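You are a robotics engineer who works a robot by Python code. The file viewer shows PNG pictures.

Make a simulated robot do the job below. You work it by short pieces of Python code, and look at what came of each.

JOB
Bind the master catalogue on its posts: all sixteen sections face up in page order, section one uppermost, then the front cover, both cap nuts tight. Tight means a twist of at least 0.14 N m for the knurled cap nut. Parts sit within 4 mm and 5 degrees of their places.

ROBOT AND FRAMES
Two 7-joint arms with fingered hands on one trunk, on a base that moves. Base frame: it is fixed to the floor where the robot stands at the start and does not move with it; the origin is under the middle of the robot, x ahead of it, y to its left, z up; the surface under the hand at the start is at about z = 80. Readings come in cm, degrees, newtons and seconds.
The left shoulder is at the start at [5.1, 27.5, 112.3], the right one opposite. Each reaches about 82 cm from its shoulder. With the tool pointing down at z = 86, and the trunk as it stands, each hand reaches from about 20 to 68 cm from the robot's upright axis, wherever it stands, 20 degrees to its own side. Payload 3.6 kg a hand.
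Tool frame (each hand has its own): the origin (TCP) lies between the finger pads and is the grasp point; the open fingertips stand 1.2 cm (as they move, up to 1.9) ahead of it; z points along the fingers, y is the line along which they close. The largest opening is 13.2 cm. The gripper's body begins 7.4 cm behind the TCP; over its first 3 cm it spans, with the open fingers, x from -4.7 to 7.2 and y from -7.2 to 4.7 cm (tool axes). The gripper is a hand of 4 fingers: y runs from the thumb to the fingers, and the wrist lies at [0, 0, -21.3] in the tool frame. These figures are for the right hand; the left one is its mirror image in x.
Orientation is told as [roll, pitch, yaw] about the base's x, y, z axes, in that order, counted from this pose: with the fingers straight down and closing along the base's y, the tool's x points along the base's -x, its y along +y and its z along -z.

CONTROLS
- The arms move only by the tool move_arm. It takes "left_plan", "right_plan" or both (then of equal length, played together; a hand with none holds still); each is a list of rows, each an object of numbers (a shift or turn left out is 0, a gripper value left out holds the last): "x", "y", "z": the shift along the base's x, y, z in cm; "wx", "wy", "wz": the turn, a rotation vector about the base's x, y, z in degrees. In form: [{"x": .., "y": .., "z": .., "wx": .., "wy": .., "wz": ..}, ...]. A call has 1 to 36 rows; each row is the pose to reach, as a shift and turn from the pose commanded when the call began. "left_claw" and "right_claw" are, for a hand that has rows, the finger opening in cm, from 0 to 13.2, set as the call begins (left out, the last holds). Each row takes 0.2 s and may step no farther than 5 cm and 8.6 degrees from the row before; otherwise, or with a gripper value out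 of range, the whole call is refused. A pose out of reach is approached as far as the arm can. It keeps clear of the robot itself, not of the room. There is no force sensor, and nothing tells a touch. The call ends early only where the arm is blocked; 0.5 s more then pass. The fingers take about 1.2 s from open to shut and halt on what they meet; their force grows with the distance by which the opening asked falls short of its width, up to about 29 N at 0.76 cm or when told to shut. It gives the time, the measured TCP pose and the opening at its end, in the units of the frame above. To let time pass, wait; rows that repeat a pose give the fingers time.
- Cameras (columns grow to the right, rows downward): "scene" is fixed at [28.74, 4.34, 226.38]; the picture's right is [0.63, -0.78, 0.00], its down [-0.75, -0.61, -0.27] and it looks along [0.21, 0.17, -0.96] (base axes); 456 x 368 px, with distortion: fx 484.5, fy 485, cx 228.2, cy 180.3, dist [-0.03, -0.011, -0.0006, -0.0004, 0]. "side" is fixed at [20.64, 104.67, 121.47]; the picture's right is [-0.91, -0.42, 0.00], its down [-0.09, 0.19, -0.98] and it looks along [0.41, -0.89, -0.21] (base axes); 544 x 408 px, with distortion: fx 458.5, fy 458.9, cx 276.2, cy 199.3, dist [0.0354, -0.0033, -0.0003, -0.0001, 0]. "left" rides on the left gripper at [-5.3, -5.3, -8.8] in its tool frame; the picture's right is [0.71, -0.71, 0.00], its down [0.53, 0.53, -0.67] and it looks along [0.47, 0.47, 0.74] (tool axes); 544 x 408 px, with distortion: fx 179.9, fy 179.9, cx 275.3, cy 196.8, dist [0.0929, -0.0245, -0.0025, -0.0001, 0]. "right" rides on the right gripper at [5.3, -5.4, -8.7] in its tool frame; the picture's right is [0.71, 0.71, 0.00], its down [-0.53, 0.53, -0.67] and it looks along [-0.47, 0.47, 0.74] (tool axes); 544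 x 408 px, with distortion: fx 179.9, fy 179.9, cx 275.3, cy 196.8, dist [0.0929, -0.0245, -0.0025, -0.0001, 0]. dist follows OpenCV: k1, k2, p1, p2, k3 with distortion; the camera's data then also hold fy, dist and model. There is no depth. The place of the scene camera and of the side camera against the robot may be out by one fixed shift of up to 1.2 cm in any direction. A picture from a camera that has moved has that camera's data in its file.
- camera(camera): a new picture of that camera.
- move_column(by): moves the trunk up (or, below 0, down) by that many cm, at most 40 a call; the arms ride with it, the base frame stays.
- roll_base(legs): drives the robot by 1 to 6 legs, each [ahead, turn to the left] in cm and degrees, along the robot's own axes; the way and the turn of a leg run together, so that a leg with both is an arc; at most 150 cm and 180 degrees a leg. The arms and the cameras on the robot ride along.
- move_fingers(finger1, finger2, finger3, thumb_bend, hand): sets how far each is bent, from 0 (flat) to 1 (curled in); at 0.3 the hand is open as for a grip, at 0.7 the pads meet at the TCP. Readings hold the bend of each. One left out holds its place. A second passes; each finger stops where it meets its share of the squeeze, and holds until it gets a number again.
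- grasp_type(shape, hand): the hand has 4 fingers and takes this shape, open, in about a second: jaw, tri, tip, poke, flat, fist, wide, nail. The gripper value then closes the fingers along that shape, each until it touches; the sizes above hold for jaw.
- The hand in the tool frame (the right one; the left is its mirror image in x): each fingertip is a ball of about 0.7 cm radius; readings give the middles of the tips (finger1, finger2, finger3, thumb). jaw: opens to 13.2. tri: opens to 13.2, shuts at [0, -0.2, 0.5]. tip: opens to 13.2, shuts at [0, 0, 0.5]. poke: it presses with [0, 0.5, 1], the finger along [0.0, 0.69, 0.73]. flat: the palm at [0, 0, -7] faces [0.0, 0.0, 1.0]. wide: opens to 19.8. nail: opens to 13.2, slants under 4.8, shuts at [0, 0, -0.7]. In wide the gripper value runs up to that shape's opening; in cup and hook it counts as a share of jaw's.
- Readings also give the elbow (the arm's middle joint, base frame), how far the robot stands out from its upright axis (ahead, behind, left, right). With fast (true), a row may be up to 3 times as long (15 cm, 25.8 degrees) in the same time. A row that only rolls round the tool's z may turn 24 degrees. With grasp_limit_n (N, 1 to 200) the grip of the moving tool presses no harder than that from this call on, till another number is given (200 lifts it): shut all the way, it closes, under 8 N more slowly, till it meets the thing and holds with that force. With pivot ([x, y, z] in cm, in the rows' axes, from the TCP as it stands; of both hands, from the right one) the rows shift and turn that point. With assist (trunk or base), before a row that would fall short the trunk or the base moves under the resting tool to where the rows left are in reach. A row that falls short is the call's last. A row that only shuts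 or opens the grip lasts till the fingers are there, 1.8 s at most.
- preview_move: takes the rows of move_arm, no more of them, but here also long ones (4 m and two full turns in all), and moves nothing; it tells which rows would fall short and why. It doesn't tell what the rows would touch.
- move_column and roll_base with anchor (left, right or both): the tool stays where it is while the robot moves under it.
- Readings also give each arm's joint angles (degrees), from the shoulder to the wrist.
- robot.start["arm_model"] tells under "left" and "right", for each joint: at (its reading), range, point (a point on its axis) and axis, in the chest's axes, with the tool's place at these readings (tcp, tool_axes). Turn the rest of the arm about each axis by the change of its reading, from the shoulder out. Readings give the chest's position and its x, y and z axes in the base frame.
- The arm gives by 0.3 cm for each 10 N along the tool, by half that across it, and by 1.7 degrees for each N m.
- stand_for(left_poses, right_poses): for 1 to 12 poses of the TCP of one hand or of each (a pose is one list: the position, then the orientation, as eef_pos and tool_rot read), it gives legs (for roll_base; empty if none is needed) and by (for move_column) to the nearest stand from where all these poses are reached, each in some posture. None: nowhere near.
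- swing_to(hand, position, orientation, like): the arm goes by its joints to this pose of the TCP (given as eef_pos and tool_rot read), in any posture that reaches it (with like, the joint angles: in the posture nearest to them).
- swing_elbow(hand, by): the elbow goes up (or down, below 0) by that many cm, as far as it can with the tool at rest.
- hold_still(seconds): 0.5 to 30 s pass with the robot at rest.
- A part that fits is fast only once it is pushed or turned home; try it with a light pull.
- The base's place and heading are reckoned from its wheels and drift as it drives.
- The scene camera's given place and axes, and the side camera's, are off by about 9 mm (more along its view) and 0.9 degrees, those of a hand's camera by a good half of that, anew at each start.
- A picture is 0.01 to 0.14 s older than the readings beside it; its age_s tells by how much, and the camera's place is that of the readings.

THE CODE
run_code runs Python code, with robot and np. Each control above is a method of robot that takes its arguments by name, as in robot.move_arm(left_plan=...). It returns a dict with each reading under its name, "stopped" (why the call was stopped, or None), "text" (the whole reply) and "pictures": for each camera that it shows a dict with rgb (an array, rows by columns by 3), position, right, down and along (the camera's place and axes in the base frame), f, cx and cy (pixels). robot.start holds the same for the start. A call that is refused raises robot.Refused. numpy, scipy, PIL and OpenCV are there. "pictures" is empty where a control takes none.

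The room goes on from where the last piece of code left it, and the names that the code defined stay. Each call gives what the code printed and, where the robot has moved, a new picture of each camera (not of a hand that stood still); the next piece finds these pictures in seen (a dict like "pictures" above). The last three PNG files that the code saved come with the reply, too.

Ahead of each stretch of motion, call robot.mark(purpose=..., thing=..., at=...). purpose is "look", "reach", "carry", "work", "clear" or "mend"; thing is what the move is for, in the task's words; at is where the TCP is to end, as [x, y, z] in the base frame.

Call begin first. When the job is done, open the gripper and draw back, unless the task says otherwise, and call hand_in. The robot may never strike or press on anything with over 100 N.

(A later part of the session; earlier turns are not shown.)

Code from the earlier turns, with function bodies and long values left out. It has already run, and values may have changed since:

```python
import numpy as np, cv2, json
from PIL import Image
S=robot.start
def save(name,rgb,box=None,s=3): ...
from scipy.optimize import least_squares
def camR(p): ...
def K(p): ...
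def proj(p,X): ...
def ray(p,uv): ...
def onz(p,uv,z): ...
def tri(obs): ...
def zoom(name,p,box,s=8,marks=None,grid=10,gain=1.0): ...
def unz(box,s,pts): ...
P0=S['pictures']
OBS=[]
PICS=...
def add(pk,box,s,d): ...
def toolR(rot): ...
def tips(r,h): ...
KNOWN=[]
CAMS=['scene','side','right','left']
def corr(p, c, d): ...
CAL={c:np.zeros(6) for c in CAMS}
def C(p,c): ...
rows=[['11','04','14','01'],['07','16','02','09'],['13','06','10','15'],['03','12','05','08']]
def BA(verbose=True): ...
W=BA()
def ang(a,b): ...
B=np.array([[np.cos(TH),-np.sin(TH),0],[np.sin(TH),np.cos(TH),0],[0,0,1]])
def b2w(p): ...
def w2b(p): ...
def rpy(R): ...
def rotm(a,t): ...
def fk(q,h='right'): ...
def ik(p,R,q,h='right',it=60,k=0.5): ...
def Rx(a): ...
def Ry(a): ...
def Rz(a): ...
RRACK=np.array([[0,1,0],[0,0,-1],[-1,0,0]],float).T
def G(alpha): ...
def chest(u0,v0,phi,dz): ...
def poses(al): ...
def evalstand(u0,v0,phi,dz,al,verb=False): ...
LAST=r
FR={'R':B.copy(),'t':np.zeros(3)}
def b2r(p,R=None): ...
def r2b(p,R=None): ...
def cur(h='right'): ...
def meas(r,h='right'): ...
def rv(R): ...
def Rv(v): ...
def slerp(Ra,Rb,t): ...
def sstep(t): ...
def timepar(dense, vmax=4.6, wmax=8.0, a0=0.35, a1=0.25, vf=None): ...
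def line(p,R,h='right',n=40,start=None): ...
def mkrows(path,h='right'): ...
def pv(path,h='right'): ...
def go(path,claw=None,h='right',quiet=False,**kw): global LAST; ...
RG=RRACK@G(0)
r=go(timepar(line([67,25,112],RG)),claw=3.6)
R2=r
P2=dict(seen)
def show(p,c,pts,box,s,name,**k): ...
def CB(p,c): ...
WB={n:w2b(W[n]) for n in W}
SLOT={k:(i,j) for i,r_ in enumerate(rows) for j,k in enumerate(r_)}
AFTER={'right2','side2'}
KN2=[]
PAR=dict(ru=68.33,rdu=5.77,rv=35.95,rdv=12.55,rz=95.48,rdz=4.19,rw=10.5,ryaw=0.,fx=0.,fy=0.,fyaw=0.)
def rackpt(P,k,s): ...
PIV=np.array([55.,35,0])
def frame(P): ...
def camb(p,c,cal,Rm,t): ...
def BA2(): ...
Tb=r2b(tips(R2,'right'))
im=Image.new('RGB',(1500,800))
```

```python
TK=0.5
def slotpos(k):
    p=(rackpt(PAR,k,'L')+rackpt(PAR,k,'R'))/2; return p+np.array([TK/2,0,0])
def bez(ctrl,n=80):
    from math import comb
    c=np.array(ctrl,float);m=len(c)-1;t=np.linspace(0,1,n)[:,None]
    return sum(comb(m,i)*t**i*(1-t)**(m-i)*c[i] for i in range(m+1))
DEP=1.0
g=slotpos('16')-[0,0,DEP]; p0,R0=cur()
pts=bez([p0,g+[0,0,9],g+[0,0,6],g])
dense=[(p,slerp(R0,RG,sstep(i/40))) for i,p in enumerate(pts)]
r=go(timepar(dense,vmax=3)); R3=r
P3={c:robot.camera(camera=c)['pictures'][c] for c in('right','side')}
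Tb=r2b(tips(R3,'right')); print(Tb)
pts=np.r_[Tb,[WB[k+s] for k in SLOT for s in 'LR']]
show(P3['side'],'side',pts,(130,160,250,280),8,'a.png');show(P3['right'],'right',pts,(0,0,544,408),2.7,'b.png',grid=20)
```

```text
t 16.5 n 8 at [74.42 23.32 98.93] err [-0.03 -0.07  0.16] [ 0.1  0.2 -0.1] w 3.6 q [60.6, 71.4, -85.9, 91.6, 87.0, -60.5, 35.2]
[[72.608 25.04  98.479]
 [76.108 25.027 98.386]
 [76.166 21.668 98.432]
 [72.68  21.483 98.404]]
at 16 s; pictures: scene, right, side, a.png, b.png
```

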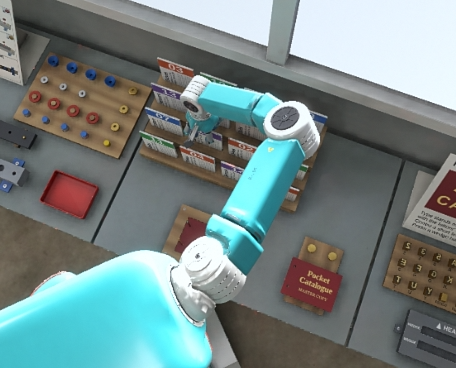

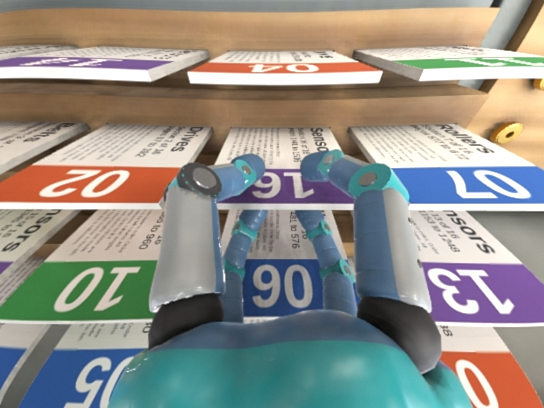

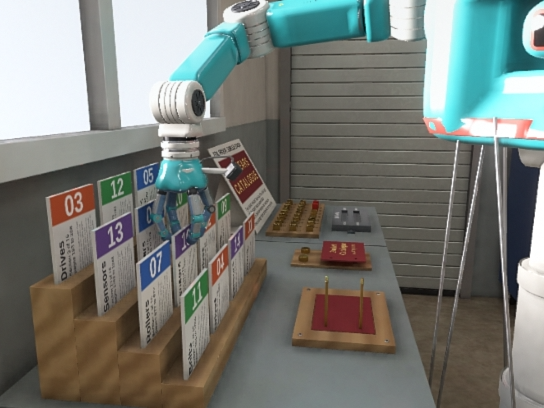

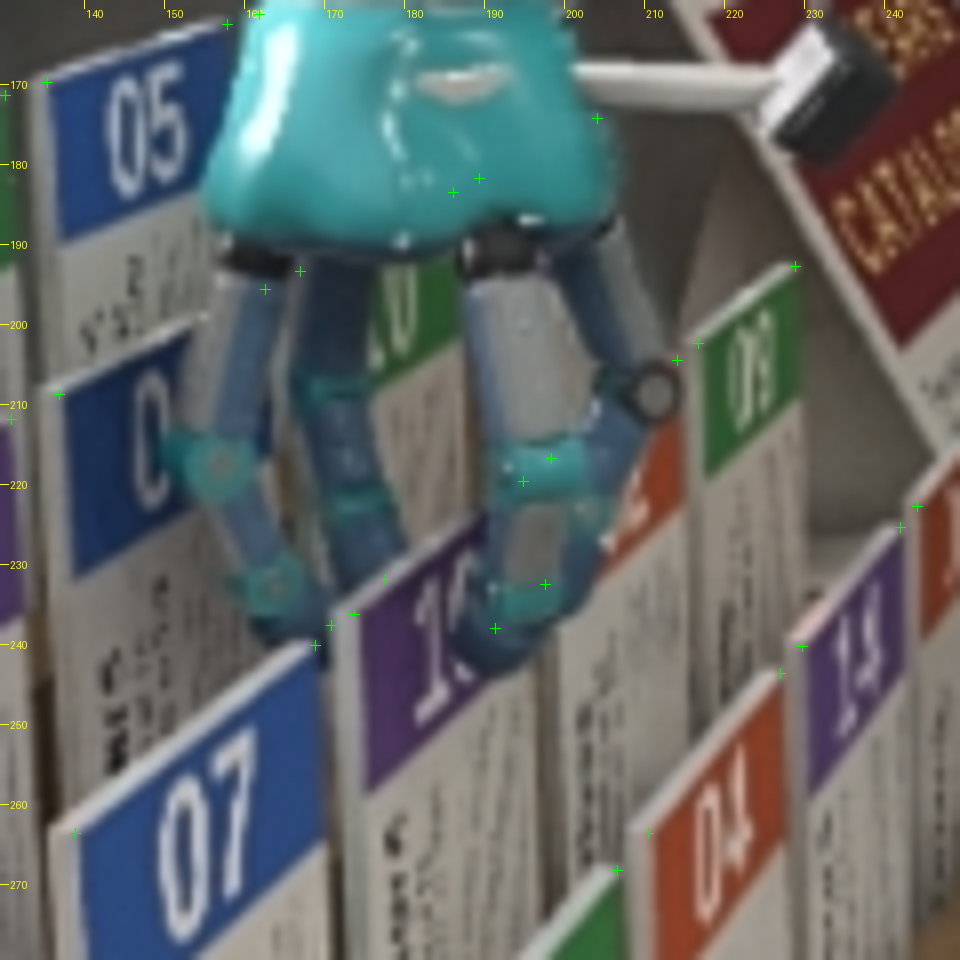

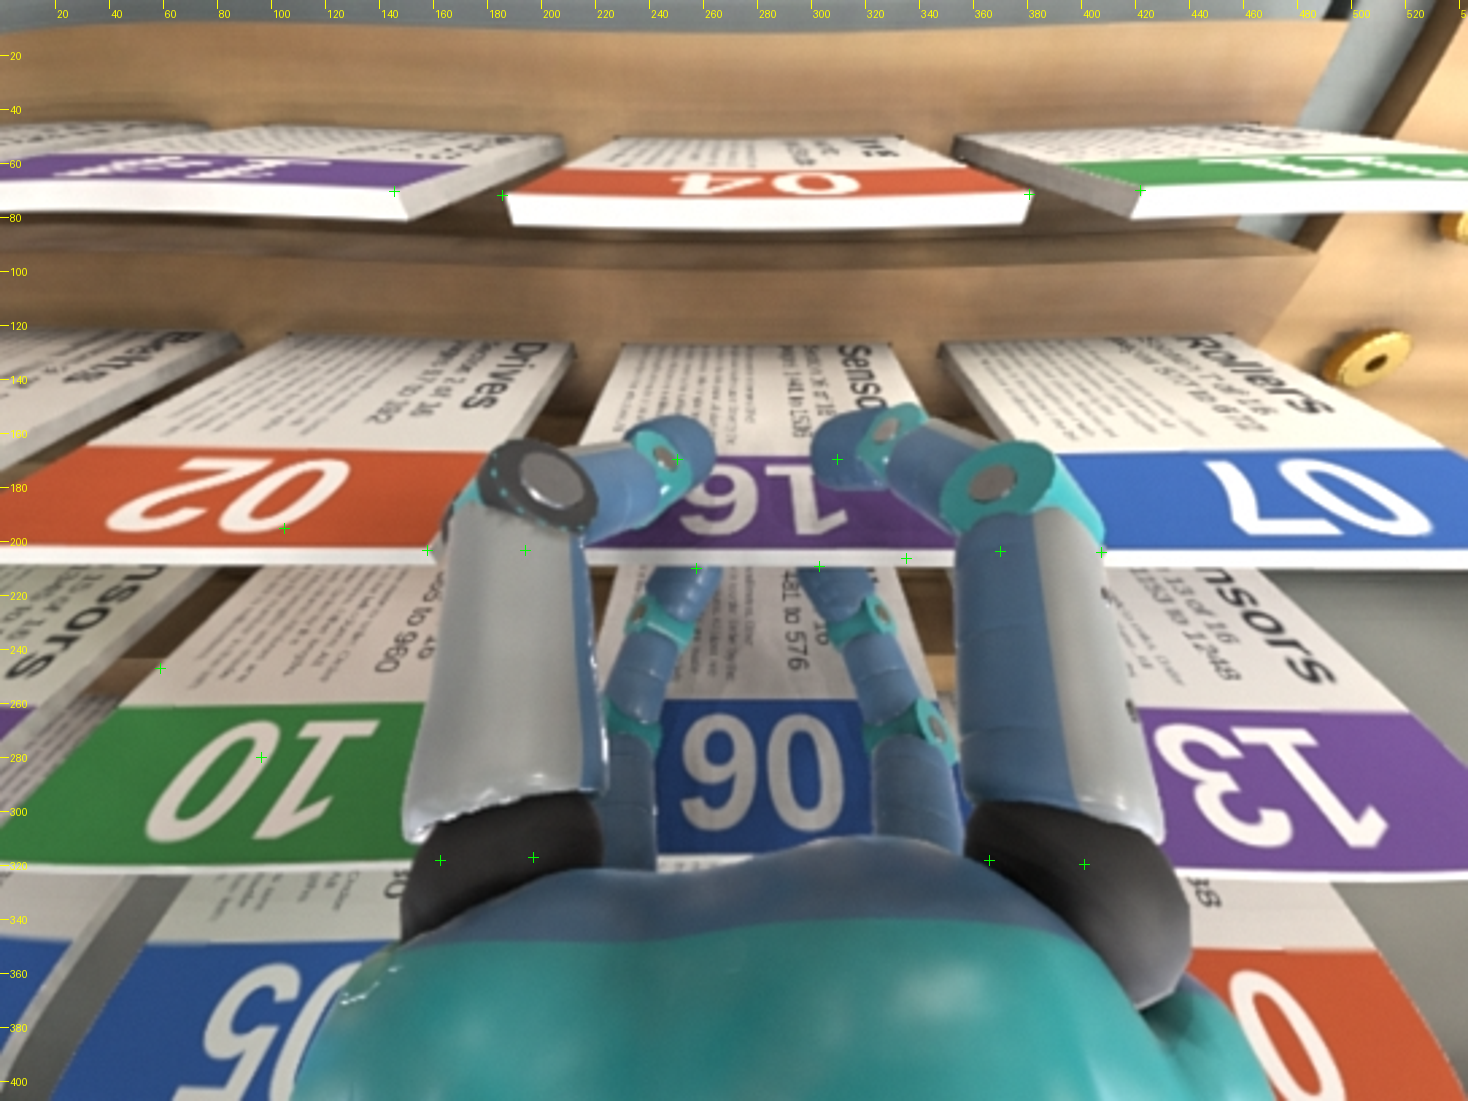

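```python
PICS['right3']=('right',P3['right']); AFTER.add('right3')
r=go([cur()],claw=0); R4=r
print(r['right_bend'],r['right_fingertips']); print(r2b(tips(r,'right')))
print(r['text'][-600:])
```

```text
t 18.2 n 1 at [74.4  23.34 98.91] err [-0.05 -0.05  0.14] [ 0.1  0.2 -0.1] w 0.77 q [60.5, 71.4, -86.0, 91.7, 86.9, -60.4, 35.3]
[0.68, 0.68, 0.68, 0.68] [[0.95, -0.01, 0.46], [0.0, 0.96, 0.54], [-1.02, -0.03, 0.5], [-0.01, -0.97, 0.44]]
[[73.719 24.003 98.453]
 [75.077 24.015 98.368]
 [75.096 22.593 98.406]
 [73.717 22.645 98.472]]
-27.2]
right_gripper_width: 0.77
right_shape: jaw
right_bend: [0.68, 0.68, 0.68, 0.68]
right_fingertips: [[0.95, -0.01, 0.46], [0.0, 0.96, 0.54], [-1.02, -0.03, 0.5], [-0.01, -0.97, 0.44]]
right_joint angles: [60.5, 71.4, -86.0, 91.7, 86.9, -60.4, 35.3]
right_elbow: [64.07, 19.54, 134.59]
right joints allow a turn about the tool's z of: [130.0, -200.0]
trunk travel left (down, up): [-63.6, 4.0]
robot x, y, heading: [6.45, 23.23, 64.4]
stands out: [49.5, 26.0, 60.7, 60.6]
chest position: [6.48, 23.03, 136.19]
chest axes: [[0.4284, 0.9036, -0.0012], [-0.9036, 0.4284, 0.0], [0.0005, 0.0011, 1.0]]
at 18 s; pictures: scene, right, side
```

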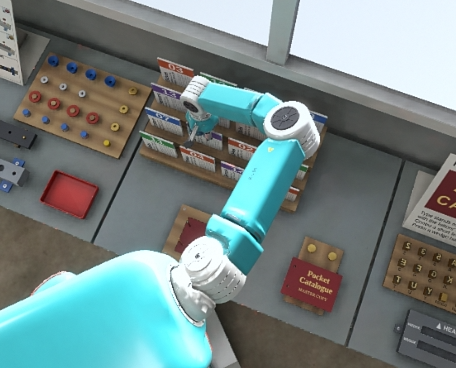

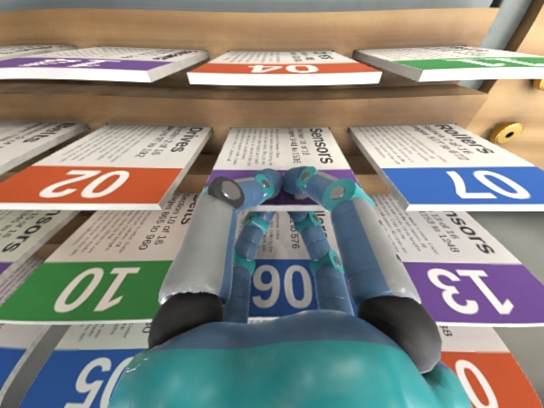

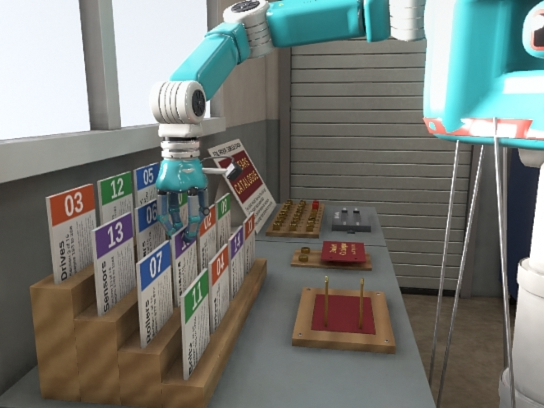

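```python
P4=dict(seen)
robot.mark(purpose="carry",thing="section 16",at=list(b2r([47.6,7,86]).round(1)))
p0,R0=cur()
r=go(timepar(line(p0+[0,0,12.5],R0),vmax=3.5,a0=.25,a1=.35)); R5=r
print(r['right_fingertips'])
def snap(*cs): return {c:robot.camera(camera=c)['pictures'][c] for c in cs}
P5=snap('right','side')
show(P5['side'],'side',None,(130,120,250,260),8,'a.png');show(P5['right'],'right',None,(195,85,365,225),8,'b.png')
```

```text
t 20.0 n 7 at [ 74.43  23.33 111.39] err [-0.02 -0.06  0.12] [ 0.1  0.1 -0.1] w 0.69 q [73.0, 81.4, -83.0, 100.5, 95.7, -73.1, 35.1]
[[0.93, -0.03, 0.42], [0.03, 0.87, 0.46], [-0.81, -0.04, 0.49], [0.02, -0.81, 0.38]]
at 20 s; pictures: scene, right, side, a.png, b.png
```

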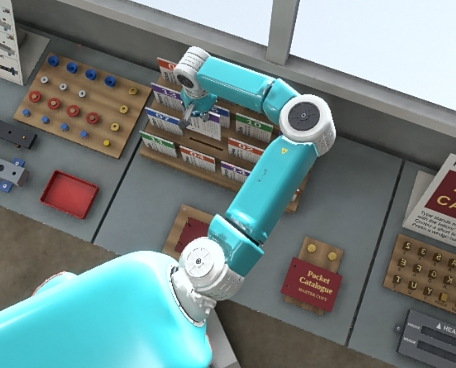

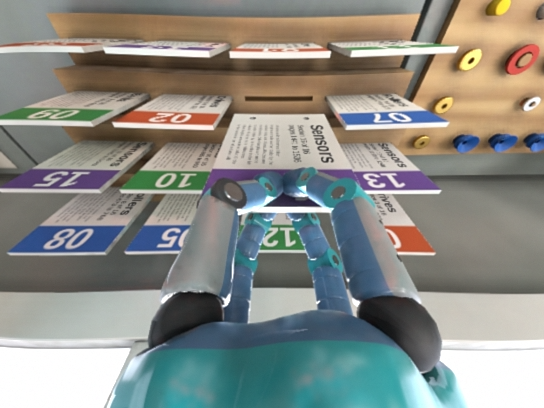

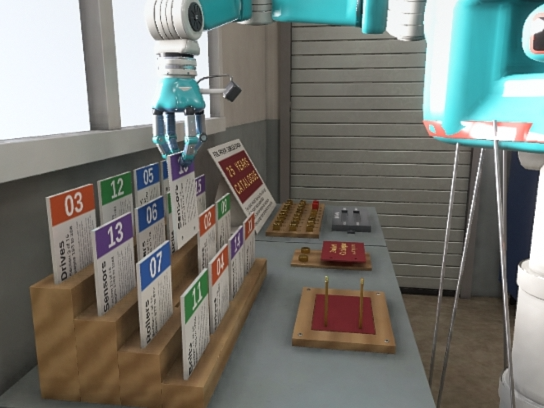

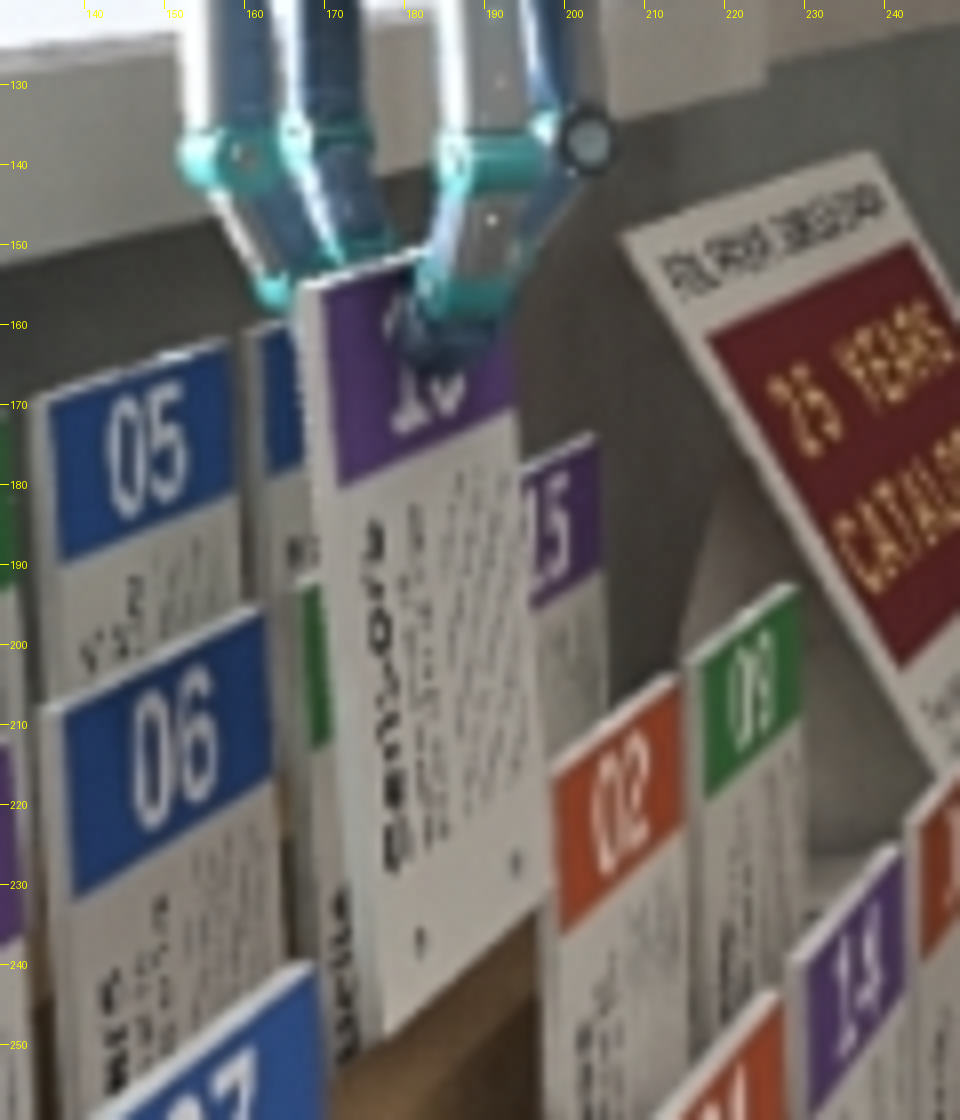

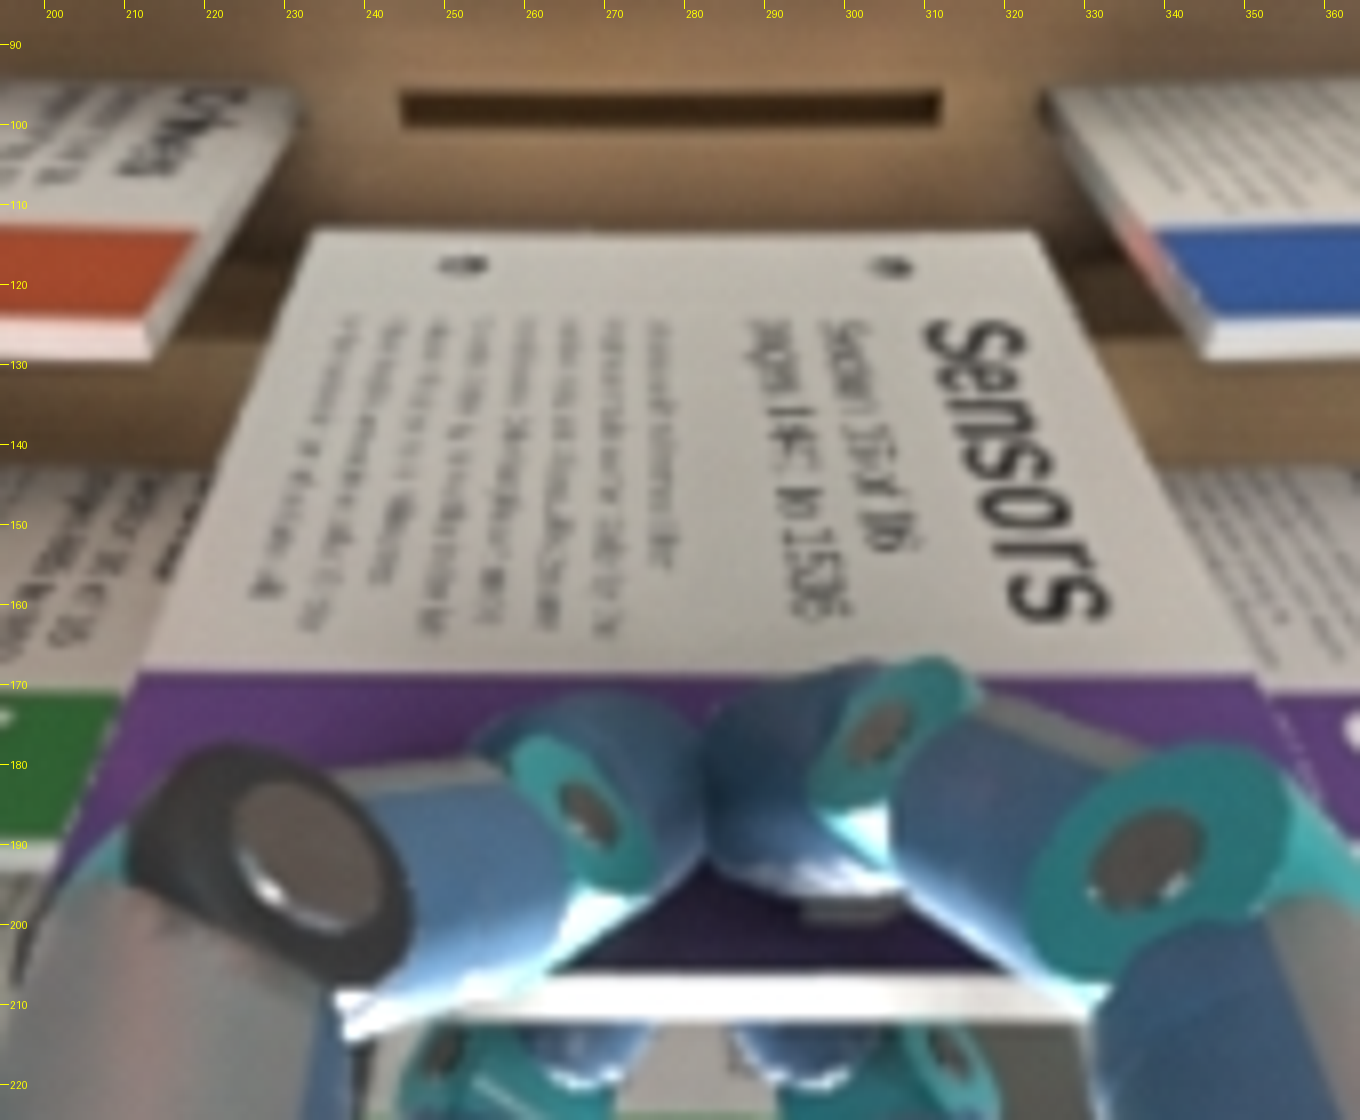

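```python
from scipy.ndimage import map_coordinates, gaussian_filter
DIM=dict(W=10.5,L=14.8,e=1.2,bw=3.3,t=0.5,s=6.0)
def ppts(D): 
    w=D['W']/2;yf=D['e']-D['L'];yb=yf+D['bw']
    return dict(sT=(w,D['e'],0),sB=(-w,D['e'],0),hT=(D['s']/2,0,0),hB=(-D['s']/2,0,0),bT=(w,yb,0),bB=(-w,yb,0),fT=(w,yf,0),fB=(-w,yf,0))
ob=[('right',n,unz((195,85),8,uv)) for n,uv in dict(sB=(313,230),sT=(1035,231),hB=(463,265),hT=(890,267),bB=(138,673),bT=(1255,676)).items()]+[('side',n,unz((130,120),8,uv)) for n,uv in dict(fT=(321,288),bT=(338,489),sT=(385,1038),bB=(515,408),hT=(420,941),hB=(515,864)).items()]
cams={c:CB(P5[c],c) for c in P5}
pt,Rt=meas(R5)
def res(x):
    D=dict(DIM,L=x[6],e=x[7],bw=x[8],t=x[9],s=x[10]);pp=ppts(D);R=Rv(x[3:6])@RRACK
    r=[proj(cams[c],x[:3]+R@np.array(pp[n]))[0]-uv for c,n,uv in ob]
    f=np.array([0,D['e']-D['L'],0]); r.append([proj(cams['right'],x[:3]+R@f)[0][1]-(85+975/8-.5),proj(cams['right'],x[:3]+R@(f-[0,0,D['t']]))[0][1]-(85+1022/8-.5)])
    return np.concatenate(r)
s=least_squares(res,np.r_[pt-[0,0,12.6],0,0,0,14.8,1.2,3.3,.5,6]); print(s.x,s.fun.round(1)); print('tcp',pt, 'hole-tcp',s.x[:3]-pt)
```

```text
[73.611 23.496 98.977 -0.318  2.237 -0.323 14.66   1.261  3.823  0.512  5.946] [-0.  -0.   0.4  0.2  0.1  0.4  0.1  0.3 -0.9  0.1  0.5  0.  -0.   0.6  0.1  0.6  0.3  0.2  0.2  0.4  0.3  0.3  0.3  0.   0.3  0. ]
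tcp [ 74.427  23.327 111.39 ] hole-tcp [ -0.816   0.169 -12.413]
at 20 s; pictures: none, as the robot has not moved
```

```python
DIM.update(e=1.25,bw=3.8)
POST=(WB['ptF']+WB['ptN'])/2; print(POST)
ZB=81.55
remaining=set(SLOT)-{'16'}; stack=[]
def boxes():
    bx={}
    for k in remaining:
        p=slotpos(k); bx[k]=(p-[.25,5.25,14.8],p+[.25,5.25,0])
    for i in range(4):
        u=PAR['ru']+.25+i*PAR['rdu']; bx['step%d'%i]=(np.array([u-2.9,-9,80]),np.array([u+2.9,43,PAR['rz']+i*PAR['rdz']-11.2]))
    bx['table']=(np.array([35,-100,70]),np.array([95,100,80])); bx['jig']=(np.array([39.2,2.2,80]),np.array([56.2,24.3,81.6]))
    bx['stack']=(np.array([42.2,5.6,80]),np.array([53.1,20.8,ZB+.5*len(stack)]))
    bx['cover']=(np.array([42.1,-27.3,80]),np.array([53.1,-12.2,83])); bx['nuts']=(np.array([40,-26,80]),np.array([60,-14,82.1]))
    bx['sill']=(np.array([91.3,-100,110]),np.array([100,100,115.2])); bx['wall']=(np.array([92,-100,115]),np.array([100,100,200]))
    for n in 'FN': q=WB['pt'+n]; bx['post'+n]=(np.array([q[0]-.25,q[1]-.25,80]),np.array([q[0]+.25,q[1]+.25,q[2]]))
    return bx
def handsph(op=3.6):
    rt=op/2+.6; L=[]
    for d in([1,0],[0,1],[-1,0],[0,-1]):
        ch=np.array([(rt,.5),(rt+1.3,-.6),(3.6+.55*rt,-3.5),(3.3,-7.6)])
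        for a,b in zip(ch[:-1],ch[1:]):
            for t in (0,.33,.66): r_,z=a+(b-a)*t; L.append((d[0]*r_,d[1]*r_,z,.8))
        L.append((d[0]*3,d[1]*3,-8.8,1.7))
    for z,r_ in((-10,3.6),(-13,3.2),(-16,3.3),(-21.3,5.0)): L.append((0,0,z,r_))
    L.append((6.3,-6.3,-10,1.9)); return np.array(L)
def platepts():
    w=DIM['W']/2; return np.array([(x,y,-.25,.25) for x in np.linspace(-w+.2,w-.2,8) for y in np.linspace(DIM['e']-DIM['L']+.2,DIM['e']-.2,11)])
def clear(path,inh=None,op=3.6,skip=(),bx=None):
    bx=bx or boxes(); ks=[k for k in bx if k not in skip]; lo=np.array([bx[k][0] for k in ks]);hi=np.array([bx[k][1] for k in ks]); H=handsph(op); out=[]
    for p,R in path:
        X=p+H[:,:3]@R.T; rad=H[:,3]
        if inh is not None:
            Q=platepts(); X=np.r_[X,p+(inh[0]+Q[:,:3]@inh[1].T)@R.T]; rad=np.r_[rad,Q[:,3]]
        d=np.linalg.norm(np.maximum(0,np.maximum(lo[None]-X[:,None],X[:,None]-hi[None])),axis=2)-rad[:,None]
        i,j=np.unravel_index(d.argmin(),d.shape); out.append((round(float(d[i,j]),1),ks[j],'hand' if i<len(H) else 'plate'))
    return out
def inhand(pp,Rp,pt,Rt): return Rt.T@(pp-pt),Rt.T@Rp
def tcp_for(pp,Rp,inh): Rt=Rp@inh[1].T; return pp-Rt@inh[0],Rt
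INH=inhand(s.x[:3],Rv(s.x[3:6])@RRACK,pt,Rt)
INH0=(G(0).T@np.array([0,12.5,.25]),G(0).T)
ph,Rh=tcp_for(POST+[0,0,2.2],Rx(-2),INH0); print(ph)
def swing(p0,R0,p1,R1,up=3,dn=6,t0=0.,t1=.95,n=90,out=0):
    pts=bez([p0,p0+[-out,0,up],p1+[0,0,dn],p1],n)
    s_=np.r_[0,np.cumsum(np.linalg.norm(np.diff(pts,axis=0),axis=1))]; s_/=s_[-1]
    f=lambda x: (lambda y:.5*y+.5*sstep(y))(np.clip((x-t0)/(t1-t0),0,1))
    return [(p,slerp(R0,R1,f(x))) for p,x in zip(pts,s_)]
dense=swing(*cur(),ph,Rh,up=3,dn=10,out=5,t0=.03)
path=timepar(dense); print(len(path)); print(clear(path,INH,op=.8)); print(pv(path))
```

```text
[47.655 19.278 90.771]
[47.655  6.777 93.157]
18
[(2.7, '02', 'plate'), (2.2, '04', 'plate'), (3.3, '04', 'plate'), (5.1, '04', 'plate'), (6.8, '04', 'plate'), (7.3, 'postF', 'plate'), (5.9, 'postF', 'plate'), (5.3, 'postF', 'plate'), (5.6, 'postF', 'plate'), (6.2, 'postF', 'plate'), (6.7, 'postN', 'plate'), (6.7, 'postN', 'plate'), (6.9, 'postN', 'plate'), (6.8, 'postN', 'plate'), (6.2, 'postN', 'plate'), (5.1, 'postN', 'plate'), (3.4, 'postF', 'plate'), (2.3, 'postF', 'plate')]
every row is in reach
right fingertips at the last pose, as now bent (base frame): [[43.4, 21.6, 93.9], [43.4, 21.7, 92.7], [42.2, 21.3, 92.7], [42.2, 21.3, 93.9]]
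at 20 s; pictures: scene, side
```

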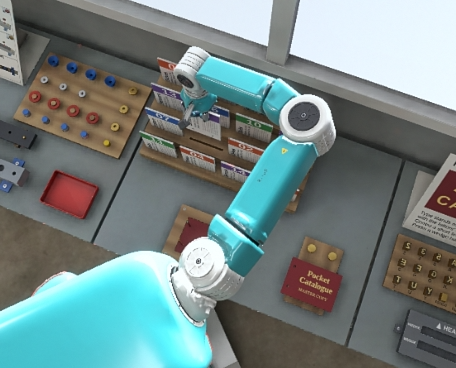

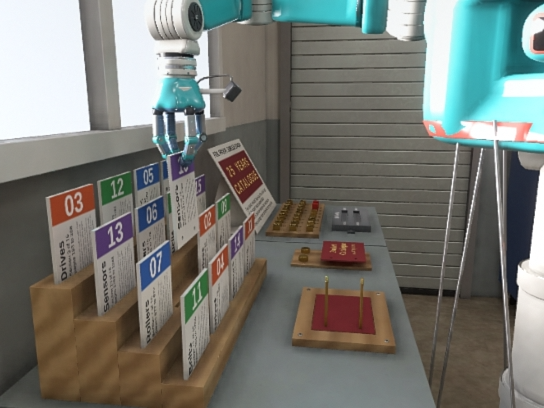

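```python
ph,Rh=tcp_for(POST+[0,0,2.8],Rx(-2),INH0)
path=timepar(swing(*cur(),ph,Rh,up=3,dn=10,out=5,t0=.03))
r=go(path); R6=r; print(r['right_fingertips'],r['right_elbow'],r['chest position'])
P6=snap('right','side','scene')
pt,Rt=meas(r); pp,Rp=pt+Rt@INH[0],Rt@INH[1]
pts=np.r_[pp+np.array(list(ppts(DIM).values()))@Rp.T,[WB[n] for n in('ptF','ptN','pbF','pbN','sFL','sNL','rFL','rNL')]]
show(P6['side'],'side',pts,(280,190,410,350),7,'a.png');show(P6['right'],'right',pts,(195,85,365,225),8,'b.png')
```

```text
t 25.5 n 18 at [47.53  6.81 93.91] err [-0.12  0.04  0.15] [ 0.1 -0.2 -0.1] w 0.69 q [-45.0, 17.0, 12.8, 90.2, 130.7, -76.2, 7.8]
[[0.93, -0.03, 0.42], [0.02, 0.76, 0.43], [-0.81, -0.04, 0.49], [0.02, -0.81, 0.38]] [29.99, -10.2, 113.8] [6.39, 22.99, 135.94]
at 25 s; pictures: scene, right, side, a.png, b.png
```

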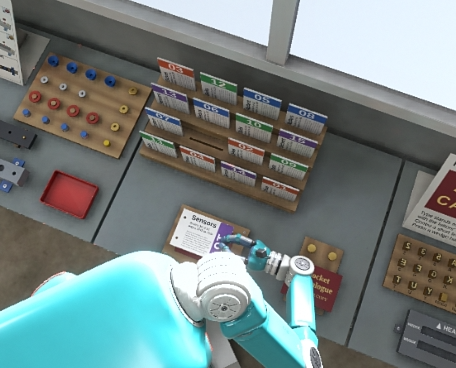

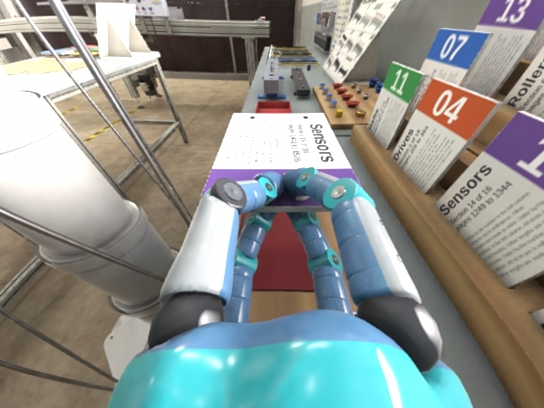

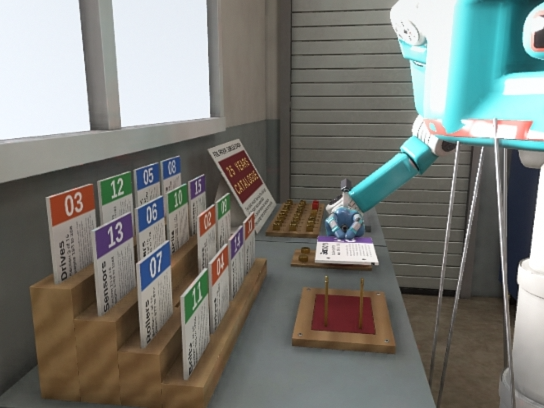

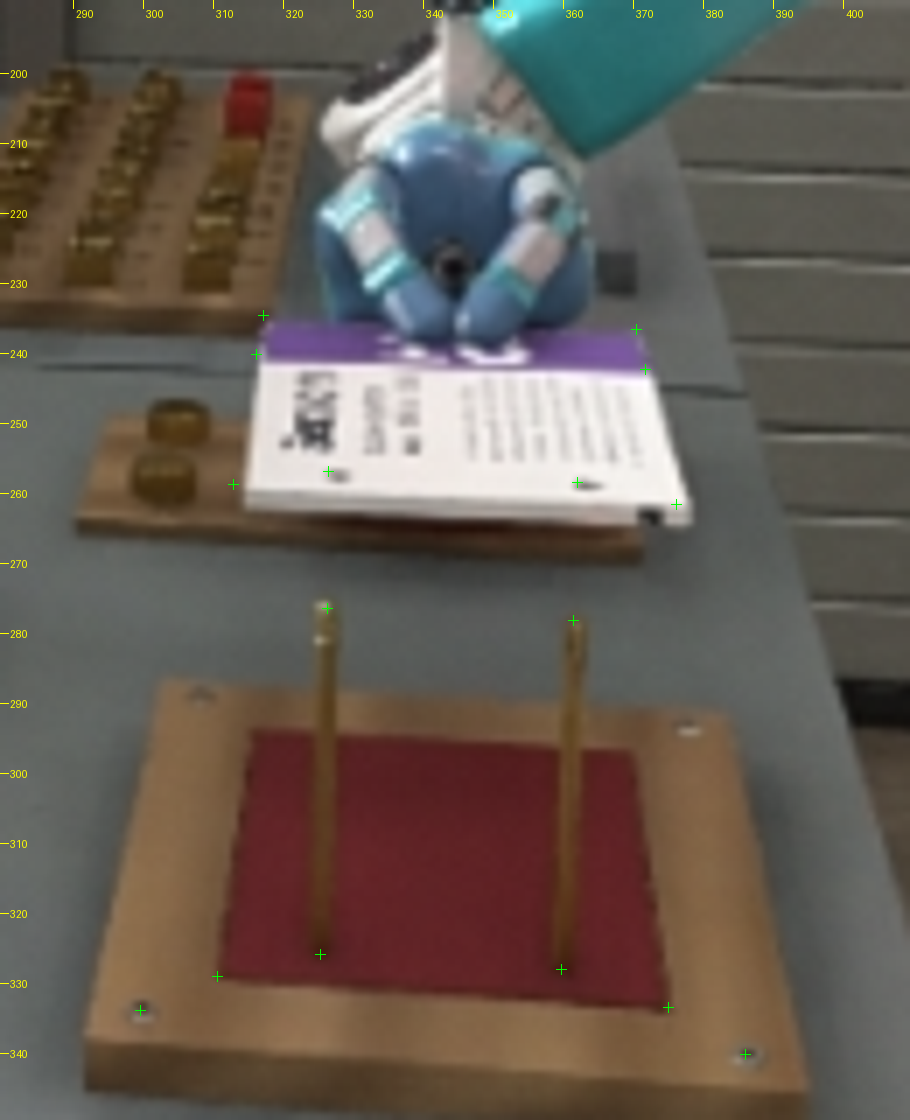

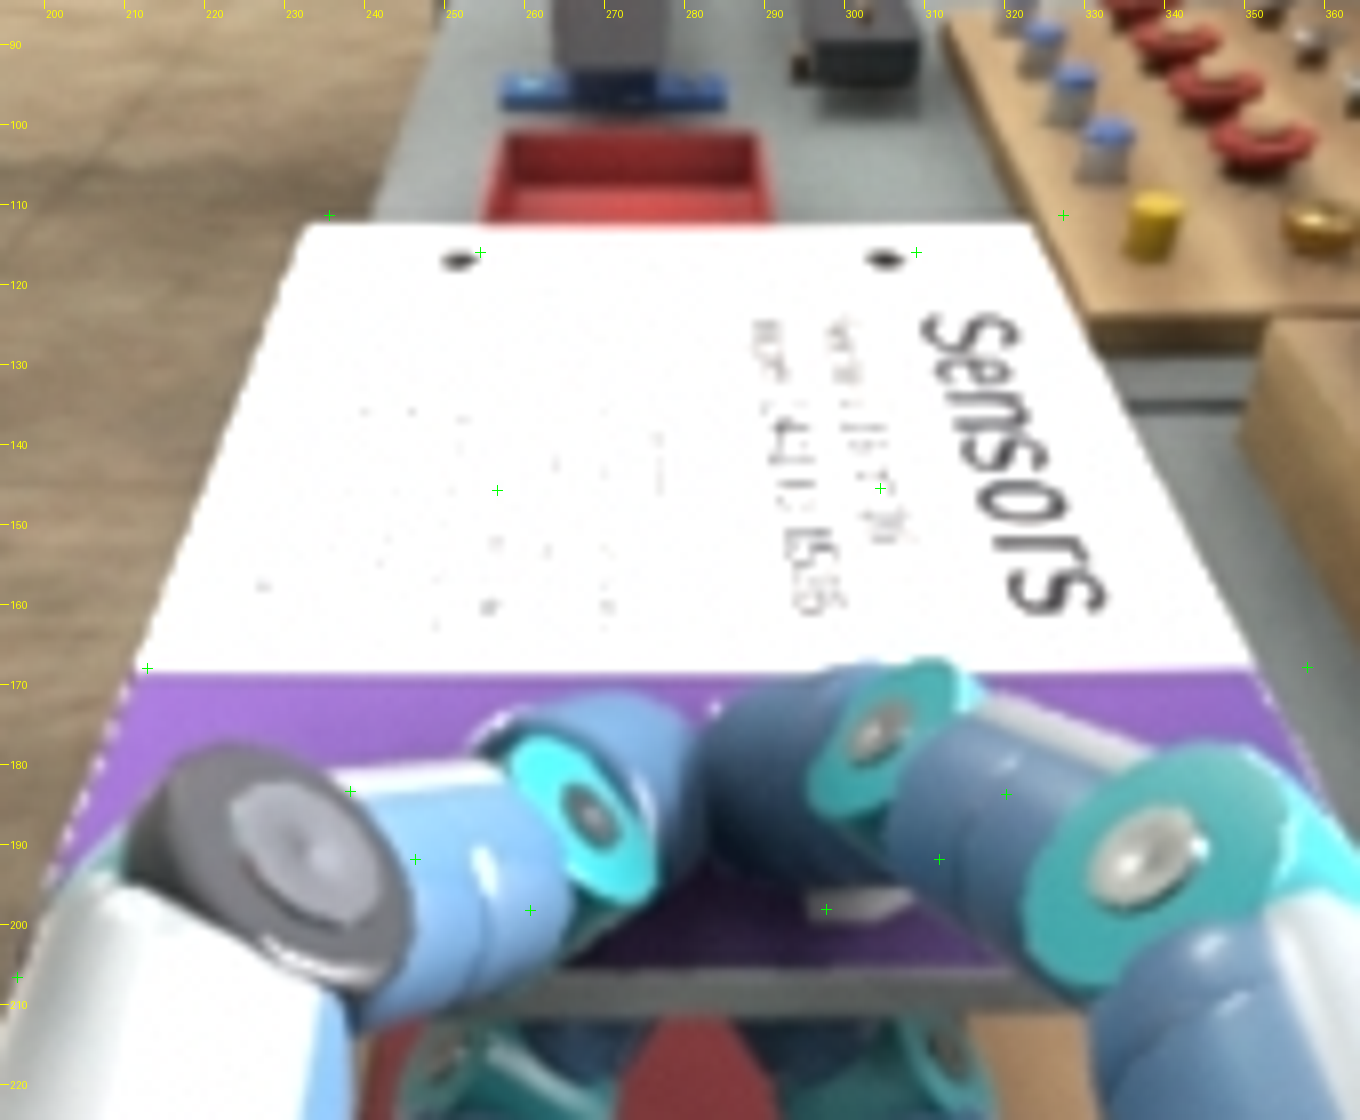

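```python
DIM.update(e=1.2,bw=3.85)
def camtool(p,r,h='right'):
    pt=np.array(r[h+'_eef_pos']);Rt=toolR(r[h+'_tool_rot']); return Rt.T@(p['position']-pt),camR(p)@Rt
for p,r in((P0['right'],S),(P2['right'],R2),(P3['right'],R3),(P5['right'],R5),(P6['right'],R6)): a,b=camtool(p,r); print(a,b.ravel())
rr=robot.camera(camera='right'); print(rr['right_eef_pos'],rr['right_tool_rot'],R6['right_eef_pos'],R6['right_tool_rot'],camtool(rr['pictures']['right'],rr)[0])
def find_edges(img,uv,nrm,w,sign,thr):
    # img: scalar image; nrm: outward normal; sign +1: brighter inside
    ts=np.arange(-w-1,w+1.01,.25); tg=np.c_[-nrm[:,1],nrm[:,0]]
    pr=0
    for o in(-.7,0,.7):
        Q=uv[:,None]+nrm[:,None]*ts[None,:,None]+tg[:,None]*o; pr=pr+map_coordinates(img,[Q[...,1],Q[...,0]],order=1,mode='nearest')/3
    g=-sign*(pr[:,4:]-pr[:,:-4]); tm=ts[2:-2]; off=np.zeros(len(uv)); ok=np.zeros(len(uv),bool)
    for i in range(len(uv)):
        j=g[i].argmax(); m=g[i,j]
        if m<thr or abs(tm[j])>w: continue
        a=j
        while a>0 and g[i,a-1]>.4*m: a-=1
        b=j
        while b<len(tm)-1 and g[i,b+1]>.4*m: b+=1
        wt=g[i,a:b+1]-.4*m; off[i]=(wt*tm[a:b+1]).sum()/wt.sum(); ok[i]=True
    return off,ok
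def segs_plate(q,pp,Rp,D,c):
    w=D['W']/2;ys=D['e'];yf=ys-D['L'];yb=yf+D['bw'];t=D['t']; cp=Rp.T@(q['position']-pp); L=[]
    z=-t if cp[1]>ys else 0; L.append(((-w+.5,ys,z),(w-(.5 if z==0 else .6),ys,z),(0,1,0),'spine'))
    for sg in(1,-1):
        z=-t if cp[0]*sg>w else 0; L.append(((sg*w,ys-.5,z),(sg*w,yb+.5,z),(sg,0,0),'side%+d'%sg))
        L.append(((sg*2.6,yb,0),(sg*(w-.4),yb,0),(0,-1,0),'band%+d'%sg))
    return L
def sample(q,pp,Rp,L,step=1.5):
    X=[];N=[];lab=[]
    for a,b,o,nm in L:
        a,b,o=np.array(a,float),np.array(b,float),np.array(o,float); ua,ub=proj(q,[pp+Rp@a,pp+Rp@b]); n=int(np.clip(np.linalg.norm(ub-ua)/step,3,40))
        P=a+(b-a)*np.linspace(0,1,n)[:,None]; u0=proj(q,pp+P@Rp.T); tg=proj(q,pp+(P+.01*(b-a))@Rp.T)-u0; nn=np.c_[-tg[:,1],tg[:,0]]; nn/=np.linalg.norm(nn,axis=1,keepdims=True)
        sg=np.sign(((proj(q,pp+(P+.1*o)@Rp.T)-u0)*nn).sum(1)); X.append(P);N.append(nn*sg[:,None]);lab+=[nm]*n
    return np.concatenate(X),np.concatenate(N),np.array(lab)
def white(rgb): return rgb.astype(float).min(2)
def fitrigid(views,pp,Rp,segf,chan=white,ws=(4,2.5,1.5,1.5),prior=None,thr=25,verb=True,sign=1,bleed=.3):
    # views: {name:(cam,rgb)} ; returns pose
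    ims={c:chan(v[1]) for c,v in views.items()}; cs=list(views); bl=np.zeros(len(cs)); pp0,Rp0=pp,Rp
    for w in ws:
        ob=[]
        for c in cs:
            q=views[c][0]; X,N,lab=sample(q,pp,Rp,segf(q,pp,Rp,c)); uv=proj(q,pp+X@Rp.T)
            off,ok=find_edges(ims[c],uv,N,w,sign,thr); ob.append((q,X[ok],N[ok],(uv+N*off[:,None])[ok],lab[ok]))
        def res(x,split=False):
            R=Rv(x[3:6])@Rp; r=[((proj(q,pp+x[:3]+X@R.T)-u)*N).sum(1)+x[6+i] if len(X) else np.zeros(0) for i,(q,X,N,u,lab) in enumerate(ob)]
            if split: return r
            pr=np.r_[pp+x[:3]-pp0,rv(R@Rp0.T)]/(np.array([2,2,2,10,10,10.]) if prior is None else prior)
            return np.concatenate([a/.2 for a in r]+[x[6:]/bleed,pr])
        s=least_squares(res,np.r_[np.zeros(6),bl],loss='cauchy',f_scale=1.5); rs=res(s.x,True)
        pp=pp+s.x[:3];Rp=Rv(s.x[3:6])@Rp;bl=s.x[6:]
    info={c:{str(nm):(int((abs(r[o[4]==nm])<.6).sum()),round(float(np.median(r[o[4]==nm])),2)) for nm in np.unique(o[4])} for c,r,o in zip(cs,rs,ob)}
    sd=np.sqrt(np.diag(np.linalg.inv(s.jac.T@s.jac)))[:6]
    if verb: print('  fit',pp.round(2),'bleed',bl.round(2),'sd',sd.round(2),info)
    return pp,Rp,dict(info=info,sd=sd,ob=dict(zip(cs,ob)),bl=bl)
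sp=lambda q,pp,Rp,c: segs_plate(q,pp,Rp,DIM,c)
V={c:(CB(P6[c],c),P6[c]['rgb']) for c in P6}
pp,Rp=pt+Rt@INH[0],Rt@INH[1]
a,b,inf=fitrigid({c:V[c] for c in('side','scene')},pp,Rp,sp); print(a,rv(b))
a2,b2,inf2=fitrigid({c:V[c] for c in('right',)},pp,Rp,sp,ws=(6,3,1.5,1.5)); print(a2,rv(b2))
im=Image.new('RGB',(1500,900))
im.paste(zoom(None,P6['side'],(305,225,385,285),9,marks=inf['ob']['side'][3]),(0,0));im.paste(zoom(None,P6['scene'],(160,195,245,280),9,marks=inf['ob']['scene'][3]),(725,0));im.save('a.png')
# back cover
def segs_rect(w,y0,y1): return lambda q,pp,Rp,c:[((-w+.5,y1,0),(w-.5,y1,0),(0,1,0),'spine'),((-w+.5,y0,0),(w-.5,y0,0),(0,-1,0),'fore'),((w,y0+.5,0),(w,y1-.5,0),(1,0,0),'far'),((-w,y0+.5,0),(-w,y1-.5,0),(-1,0,0),'near')]
green=lambda rgb: rgb[...,1].astype(float)
V0={c:(CB(P0[c],c),P0[c]['rgb']) for c in('side','scene')}
a3,b3,inf3=fitrigid(V0,np.array([47.65,19.35,81.55]),np.eye(3),segs_rect(5.47,-6.2-7.62,-6.2+7.62),chan=green,sign=-1,thr=12,ws=(2,1.5,1.5)); print(a3,rv(b3))
```

```text
[ 5.435 -5.45  -8.701] [ 0.708  0.706  0.001 -0.524  0.527 -0.669 -0.473  0.473  0.744]
[ 5.376 -5.479 -8.842] [ 0.706  0.708 -0.001 -0.528  0.526 -0.667 -0.472  0.471  0.745]
[ 5.481 -5.38  -8.752] [ 0.709  0.705  0.    -0.524  0.527 -0.67  -0.473  0.475  0.743]
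[ 5.655 -5.42  -8.73 ] [ 0.709  0.705  0.    -0.524  0.527 -0.669 -0.472  0.474  0.743]
[ 5.317 -5.399 -8.65 ] [ 0.706  0.708  0.002 -0.526  0.526 -0.668 -0.474  0.471  0.744]
Traceback (most recent call last):
  File "code22", line 6, in <module>
    rr=robot.camera(camera='right'); print(rr['right_eef_pos'],rr['right_tool_rot'],R6['right_eef_pos'],R6['right_tool_rot'],camtool(rr['pictures']['right'],rr)[0])
                                           ~~^^^^^^^^^^^^^^^^^
KeyError: 'right_eef_pos'
at 25 s; pictures: none, as the robot has not moved
```

```python
def find_edges(img,uv,nrm,w,sign,thr):
    ts=np.arange(-w-1,w+1.01,.25); tg=np.c_[-nrm[:,1],nrm[:,0]]
    pr=0
    for o in(-.7,0,.7):
        Q=uv[:,None]+nrm[:,None]*ts[None,:,None]+tg[:,None]*o; pr=pr+map_coordinates(img,[Q[...,1],Q[...,0]],order=1,mode='nearest')/3
    g=-sign*(pr[:,4:]-pr[:,:-4]); tm=ts[2:-2]; off=np.zeros(len(uv)); ok=np.zeros(len(uv),bool)
    for i in range(len(uv)):
        j=g[i].argmax(); m=g[i,j]
        if m<thr or abs(tm[j])>w: continue
        a=j
        while a>0 and g[i,a-1]>.4*m: a-=1
        b=j
        while b<len(tm)-1 and g[i,b+1]>.4*m: b+=1
        wt=g[i,a:b+1]-.4*m; off[i]=(wt*tm[a:b+1]).sum()/wt.sum(); ok[i]=True
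    return off,ok
def segs_plate(q,pp,Rp,D,c):
    w=D['W']/2;ys=D['e'];yf=ys-D['L'];yb=yf+D['bw'];t=D['t']; cp=Rp.T@(q['position']-pp); L=[]
    z=-t if cp[1]>ys+8 else 0; L.append(((-w+.5,ys,z),(w-.5,ys,z),(0,1,0),'spine'))
    for sg in(1,-1):
        z=-t if cp[0]*sg>w else 0; L.append(((sg*w,ys-.5,z),(sg*w,yb+.5,z),(sg,0,0),'side%+d'%sg))
        L.append(((sg*2.6,yb,0),(sg*(w-.4),yb,0),(0,-1,0),'band%+d'%sg))
    return L
def sample(q,pp,Rp,L,step=1.5):
    X=[];N=[];lab=[]
    for a,b,o,nm in L:
        a,b,o=np.array(a,float),np.array(b,float),np.array(o,float); ua,ub=proj(q,[pp+Rp@a,pp+Rp@b]); n=int(np.clip(np.linalg.norm(ub-ua)/step,3,40))
        P=a+(b-a)*np.linspace(0,1,n)[:,None]; u0=proj(q,pp+P@Rp.T); tg=proj(q,pp+(P+.01*(b-a))@Rp.T)-u0; nn=np.c_[-tg[:,1],tg[:,0]]; nn/=np.linalg.norm(nn,axis=1,keepdims=True)
        sg=np.sign(((proj(q,pp+(P+.1*o)@Rp.T)-u0)*nn).sum(1)); X.append(P);N.append(nn*sg[:,None]);lab+=[nm]*n
    return np.concatenate(X),np.concatenate(N),np.array(lab)
def white(rgb): return rgb.astype(float).min(2)
def fitrigid(views,pp,Rp,segf,chan=white,ws=(4,2.5,1.5,1.5),prior=None,thr=25,verb=True,sign=1,bleed=.3):
    ims={c:chan(v[1]) for c,v in views.items()}; cs=list(views); bl=np.zeros(len(cs)); pp0,Rp0=pp,Rp
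    for w in ws:
        ob=[]
        for c in cs:
            q=views[c][0]; X,N,lab=sample(q,pp,Rp,segf(q,pp,Rp,c)); uv=proj(q,pp+X@Rp.T)
            off,ok=find_edges(ims[c],uv,N,w,sign,thr); ob.append((q,X[ok],N[ok],(uv+N*off[:,None])[ok],lab[ok]))
        def res(x,split=False):
            R=Rv(x[3:6])@Rp; r=[((proj(q,pp+x[:3]+X@R.T)-u)*N).sum(1)+x[6+i] if len(X) else np.zeros(0) for i,(q,X,N,u,lab) in enumerate(ob)]
            if split: return r
            pr=np.r_[pp+x[:3]-pp0,rv(R@Rp0.T)]/(np.array([2,2,2,10,10,10.]) if prior is None else prior)
            return np.concatenate([a/.2 for a in r]+[x[6:]/bleed,pr])
        s=least_squares(res,np.r_[np.zeros(6),bl],loss='soft_l1' if w>2 else 'cauchy',f_scale=1.5); rs=res(s.x,True)
        pp=pp+s.x[:3];Rp=Rv(s.x[3:6])@Rp;bl=s.x[6:]
    info={c:{str(nm):(int((abs(r[o[4]==nm])<.6).sum()),round(float(np.median(r[o[4]==nm])),2)) for nm in np.unique(o[4])} for c,r,o in zip(cs,rs,ob)}
    sd=np.sqrt(np.diag(np.linalg.pinv(s.jac.T@s.jac)))[:6]
    if verb: print('  fit',pp.round(2),'bleed',bl.round(2),'sd',sd.round(2),info)
    return pp,Rp,dict(info=info,sd=sd,ob=dict(zip(cs,ob)),bl=bl)
sp=lambda q,pp,Rp,c: segs_plate(q,pp,Rp,DIM,c)
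CT={'right':(np.array([5.4,-5.4,-8.73]),np.array([[.7071,.7071,0],[-.526,.526,-.6683],[-.4726,.4726,.7439]]))}
def handcam(p,pt,Rt,h='right'):
    q=dict(p); q['position']=pt+Rt@CT[h][0]; q['right'],q['down'],q['along']=CT[h][1]@Rt.T; return C(q,h)
pt,Rt=cur()
V={c:(CB(P6[c],c),P6[c]['rgb']) for c in('side','scene')}; V['right']=(handcam(P6['right'],pt,Rt),P6['right']['rgb'])
pp,Rp=pt+Rt@INH[0],Rt@INH[1]
a,b,inf=fitrigid({c:V[c] for c in('side','scene')},pp,Rp,sp); print(a,rv(b))
a2,b2,inf2=fitrigid({c:V[c] for c in('right',)},pp,Rp,sp,ws=(6,3,1.5,1.5)); print(a2,rv(b2))
im=Image.new('RGB',(1500,800))
im.paste(zoom(None,P6['side'],(305,225,385,285),9,marks=inf['ob']['side'][3]),(0,0));im.paste(zoom(None,P6['scene'],(160,195,245,280),9,marks=inf['ob']['scene'][3]),(725,0));im.save('a.png')
def segs_rect(w,y0,y1): return lambda q,pp,Rp,c:[((-w+.5,y1,0),(w-.5,y1,0),(0,1,0),'spine'),((-w+.5,y0,0),(w-.5,y0,0),(0,-1,0),'fore'),((w,y0+.5,0),(w,y1-.5,0),(1,0,0),'far'),((-w,y0+.5,0),(-w,y1-.5,0),(-1,0,0),'near')]
green=lambda rgb: rgb[...,1].astype(float)
V0={c:(CB(P0[c],c),P0[c]['rgb']) for c in('side','scene')}
a3,b3,inf3=fitrigid(V0,np.array([47.65,19.35,81.55]),np.eye(3),segs_rect(5.47,-6.2-7.62,-6.2+7.62),chan=green,sign=-1,thr=12,ws=(2,1.5,1.5)); print(a3,rv(b3))
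```

```text
fit [47.44 19.46 94.26] bleed [ 0.06 -0.07] sd [0.01 0.01 0.01 0.12 0.12 0.1 ] {'side': {'band+1': (7, 0.04), 'band-1': (8, -0.05), 'side+1': (11, 0.08), 'side-1': (11, -0.05), 'spine': (35, 0.01)}, 'scene': {'band+1': (5, -0.03), 'band-1': (3, 0.04), 'side+1': (24, -0.05), 'side-1': (22, 0.03), 'spine': (23, -0.01)}}
[47.44  19.461 94.263] [0.662 0.091 1.111]
  fit [47.53 19.48 93.95] bleed [0.23] sd [0.   0.09 0.07 0.17 0.05 0.05] {'right': {'band+1': (20, -0.06), 'band-1': (20, 0.04), 'side+1': (37, 0.02), 'side-1': (35, 0.01), 'spine': (40, 0.0)}}
[47.527 19.477 93.947] [0.241 0.475 1.04 ]
  fit [47.66 19.39 81.49] bleed [0.49 0.25] sd [0.01 0.01 0.01 0.08 0.12 0.08] {'side': {'far': (22, 0.1), 'fore': (30, 0.0), 'near': (22, -0.1), 'spine': (38, -0.02)}, 'scene': {'far': (31, -0.18), 'fore': (22, 0.02), 'near': (32, 0.07), 'spine': (20, 0.05)}}
[47.662 19.385 81.494] [0.218 0.067 0.053]
at 25 s; pictures: a.png
```

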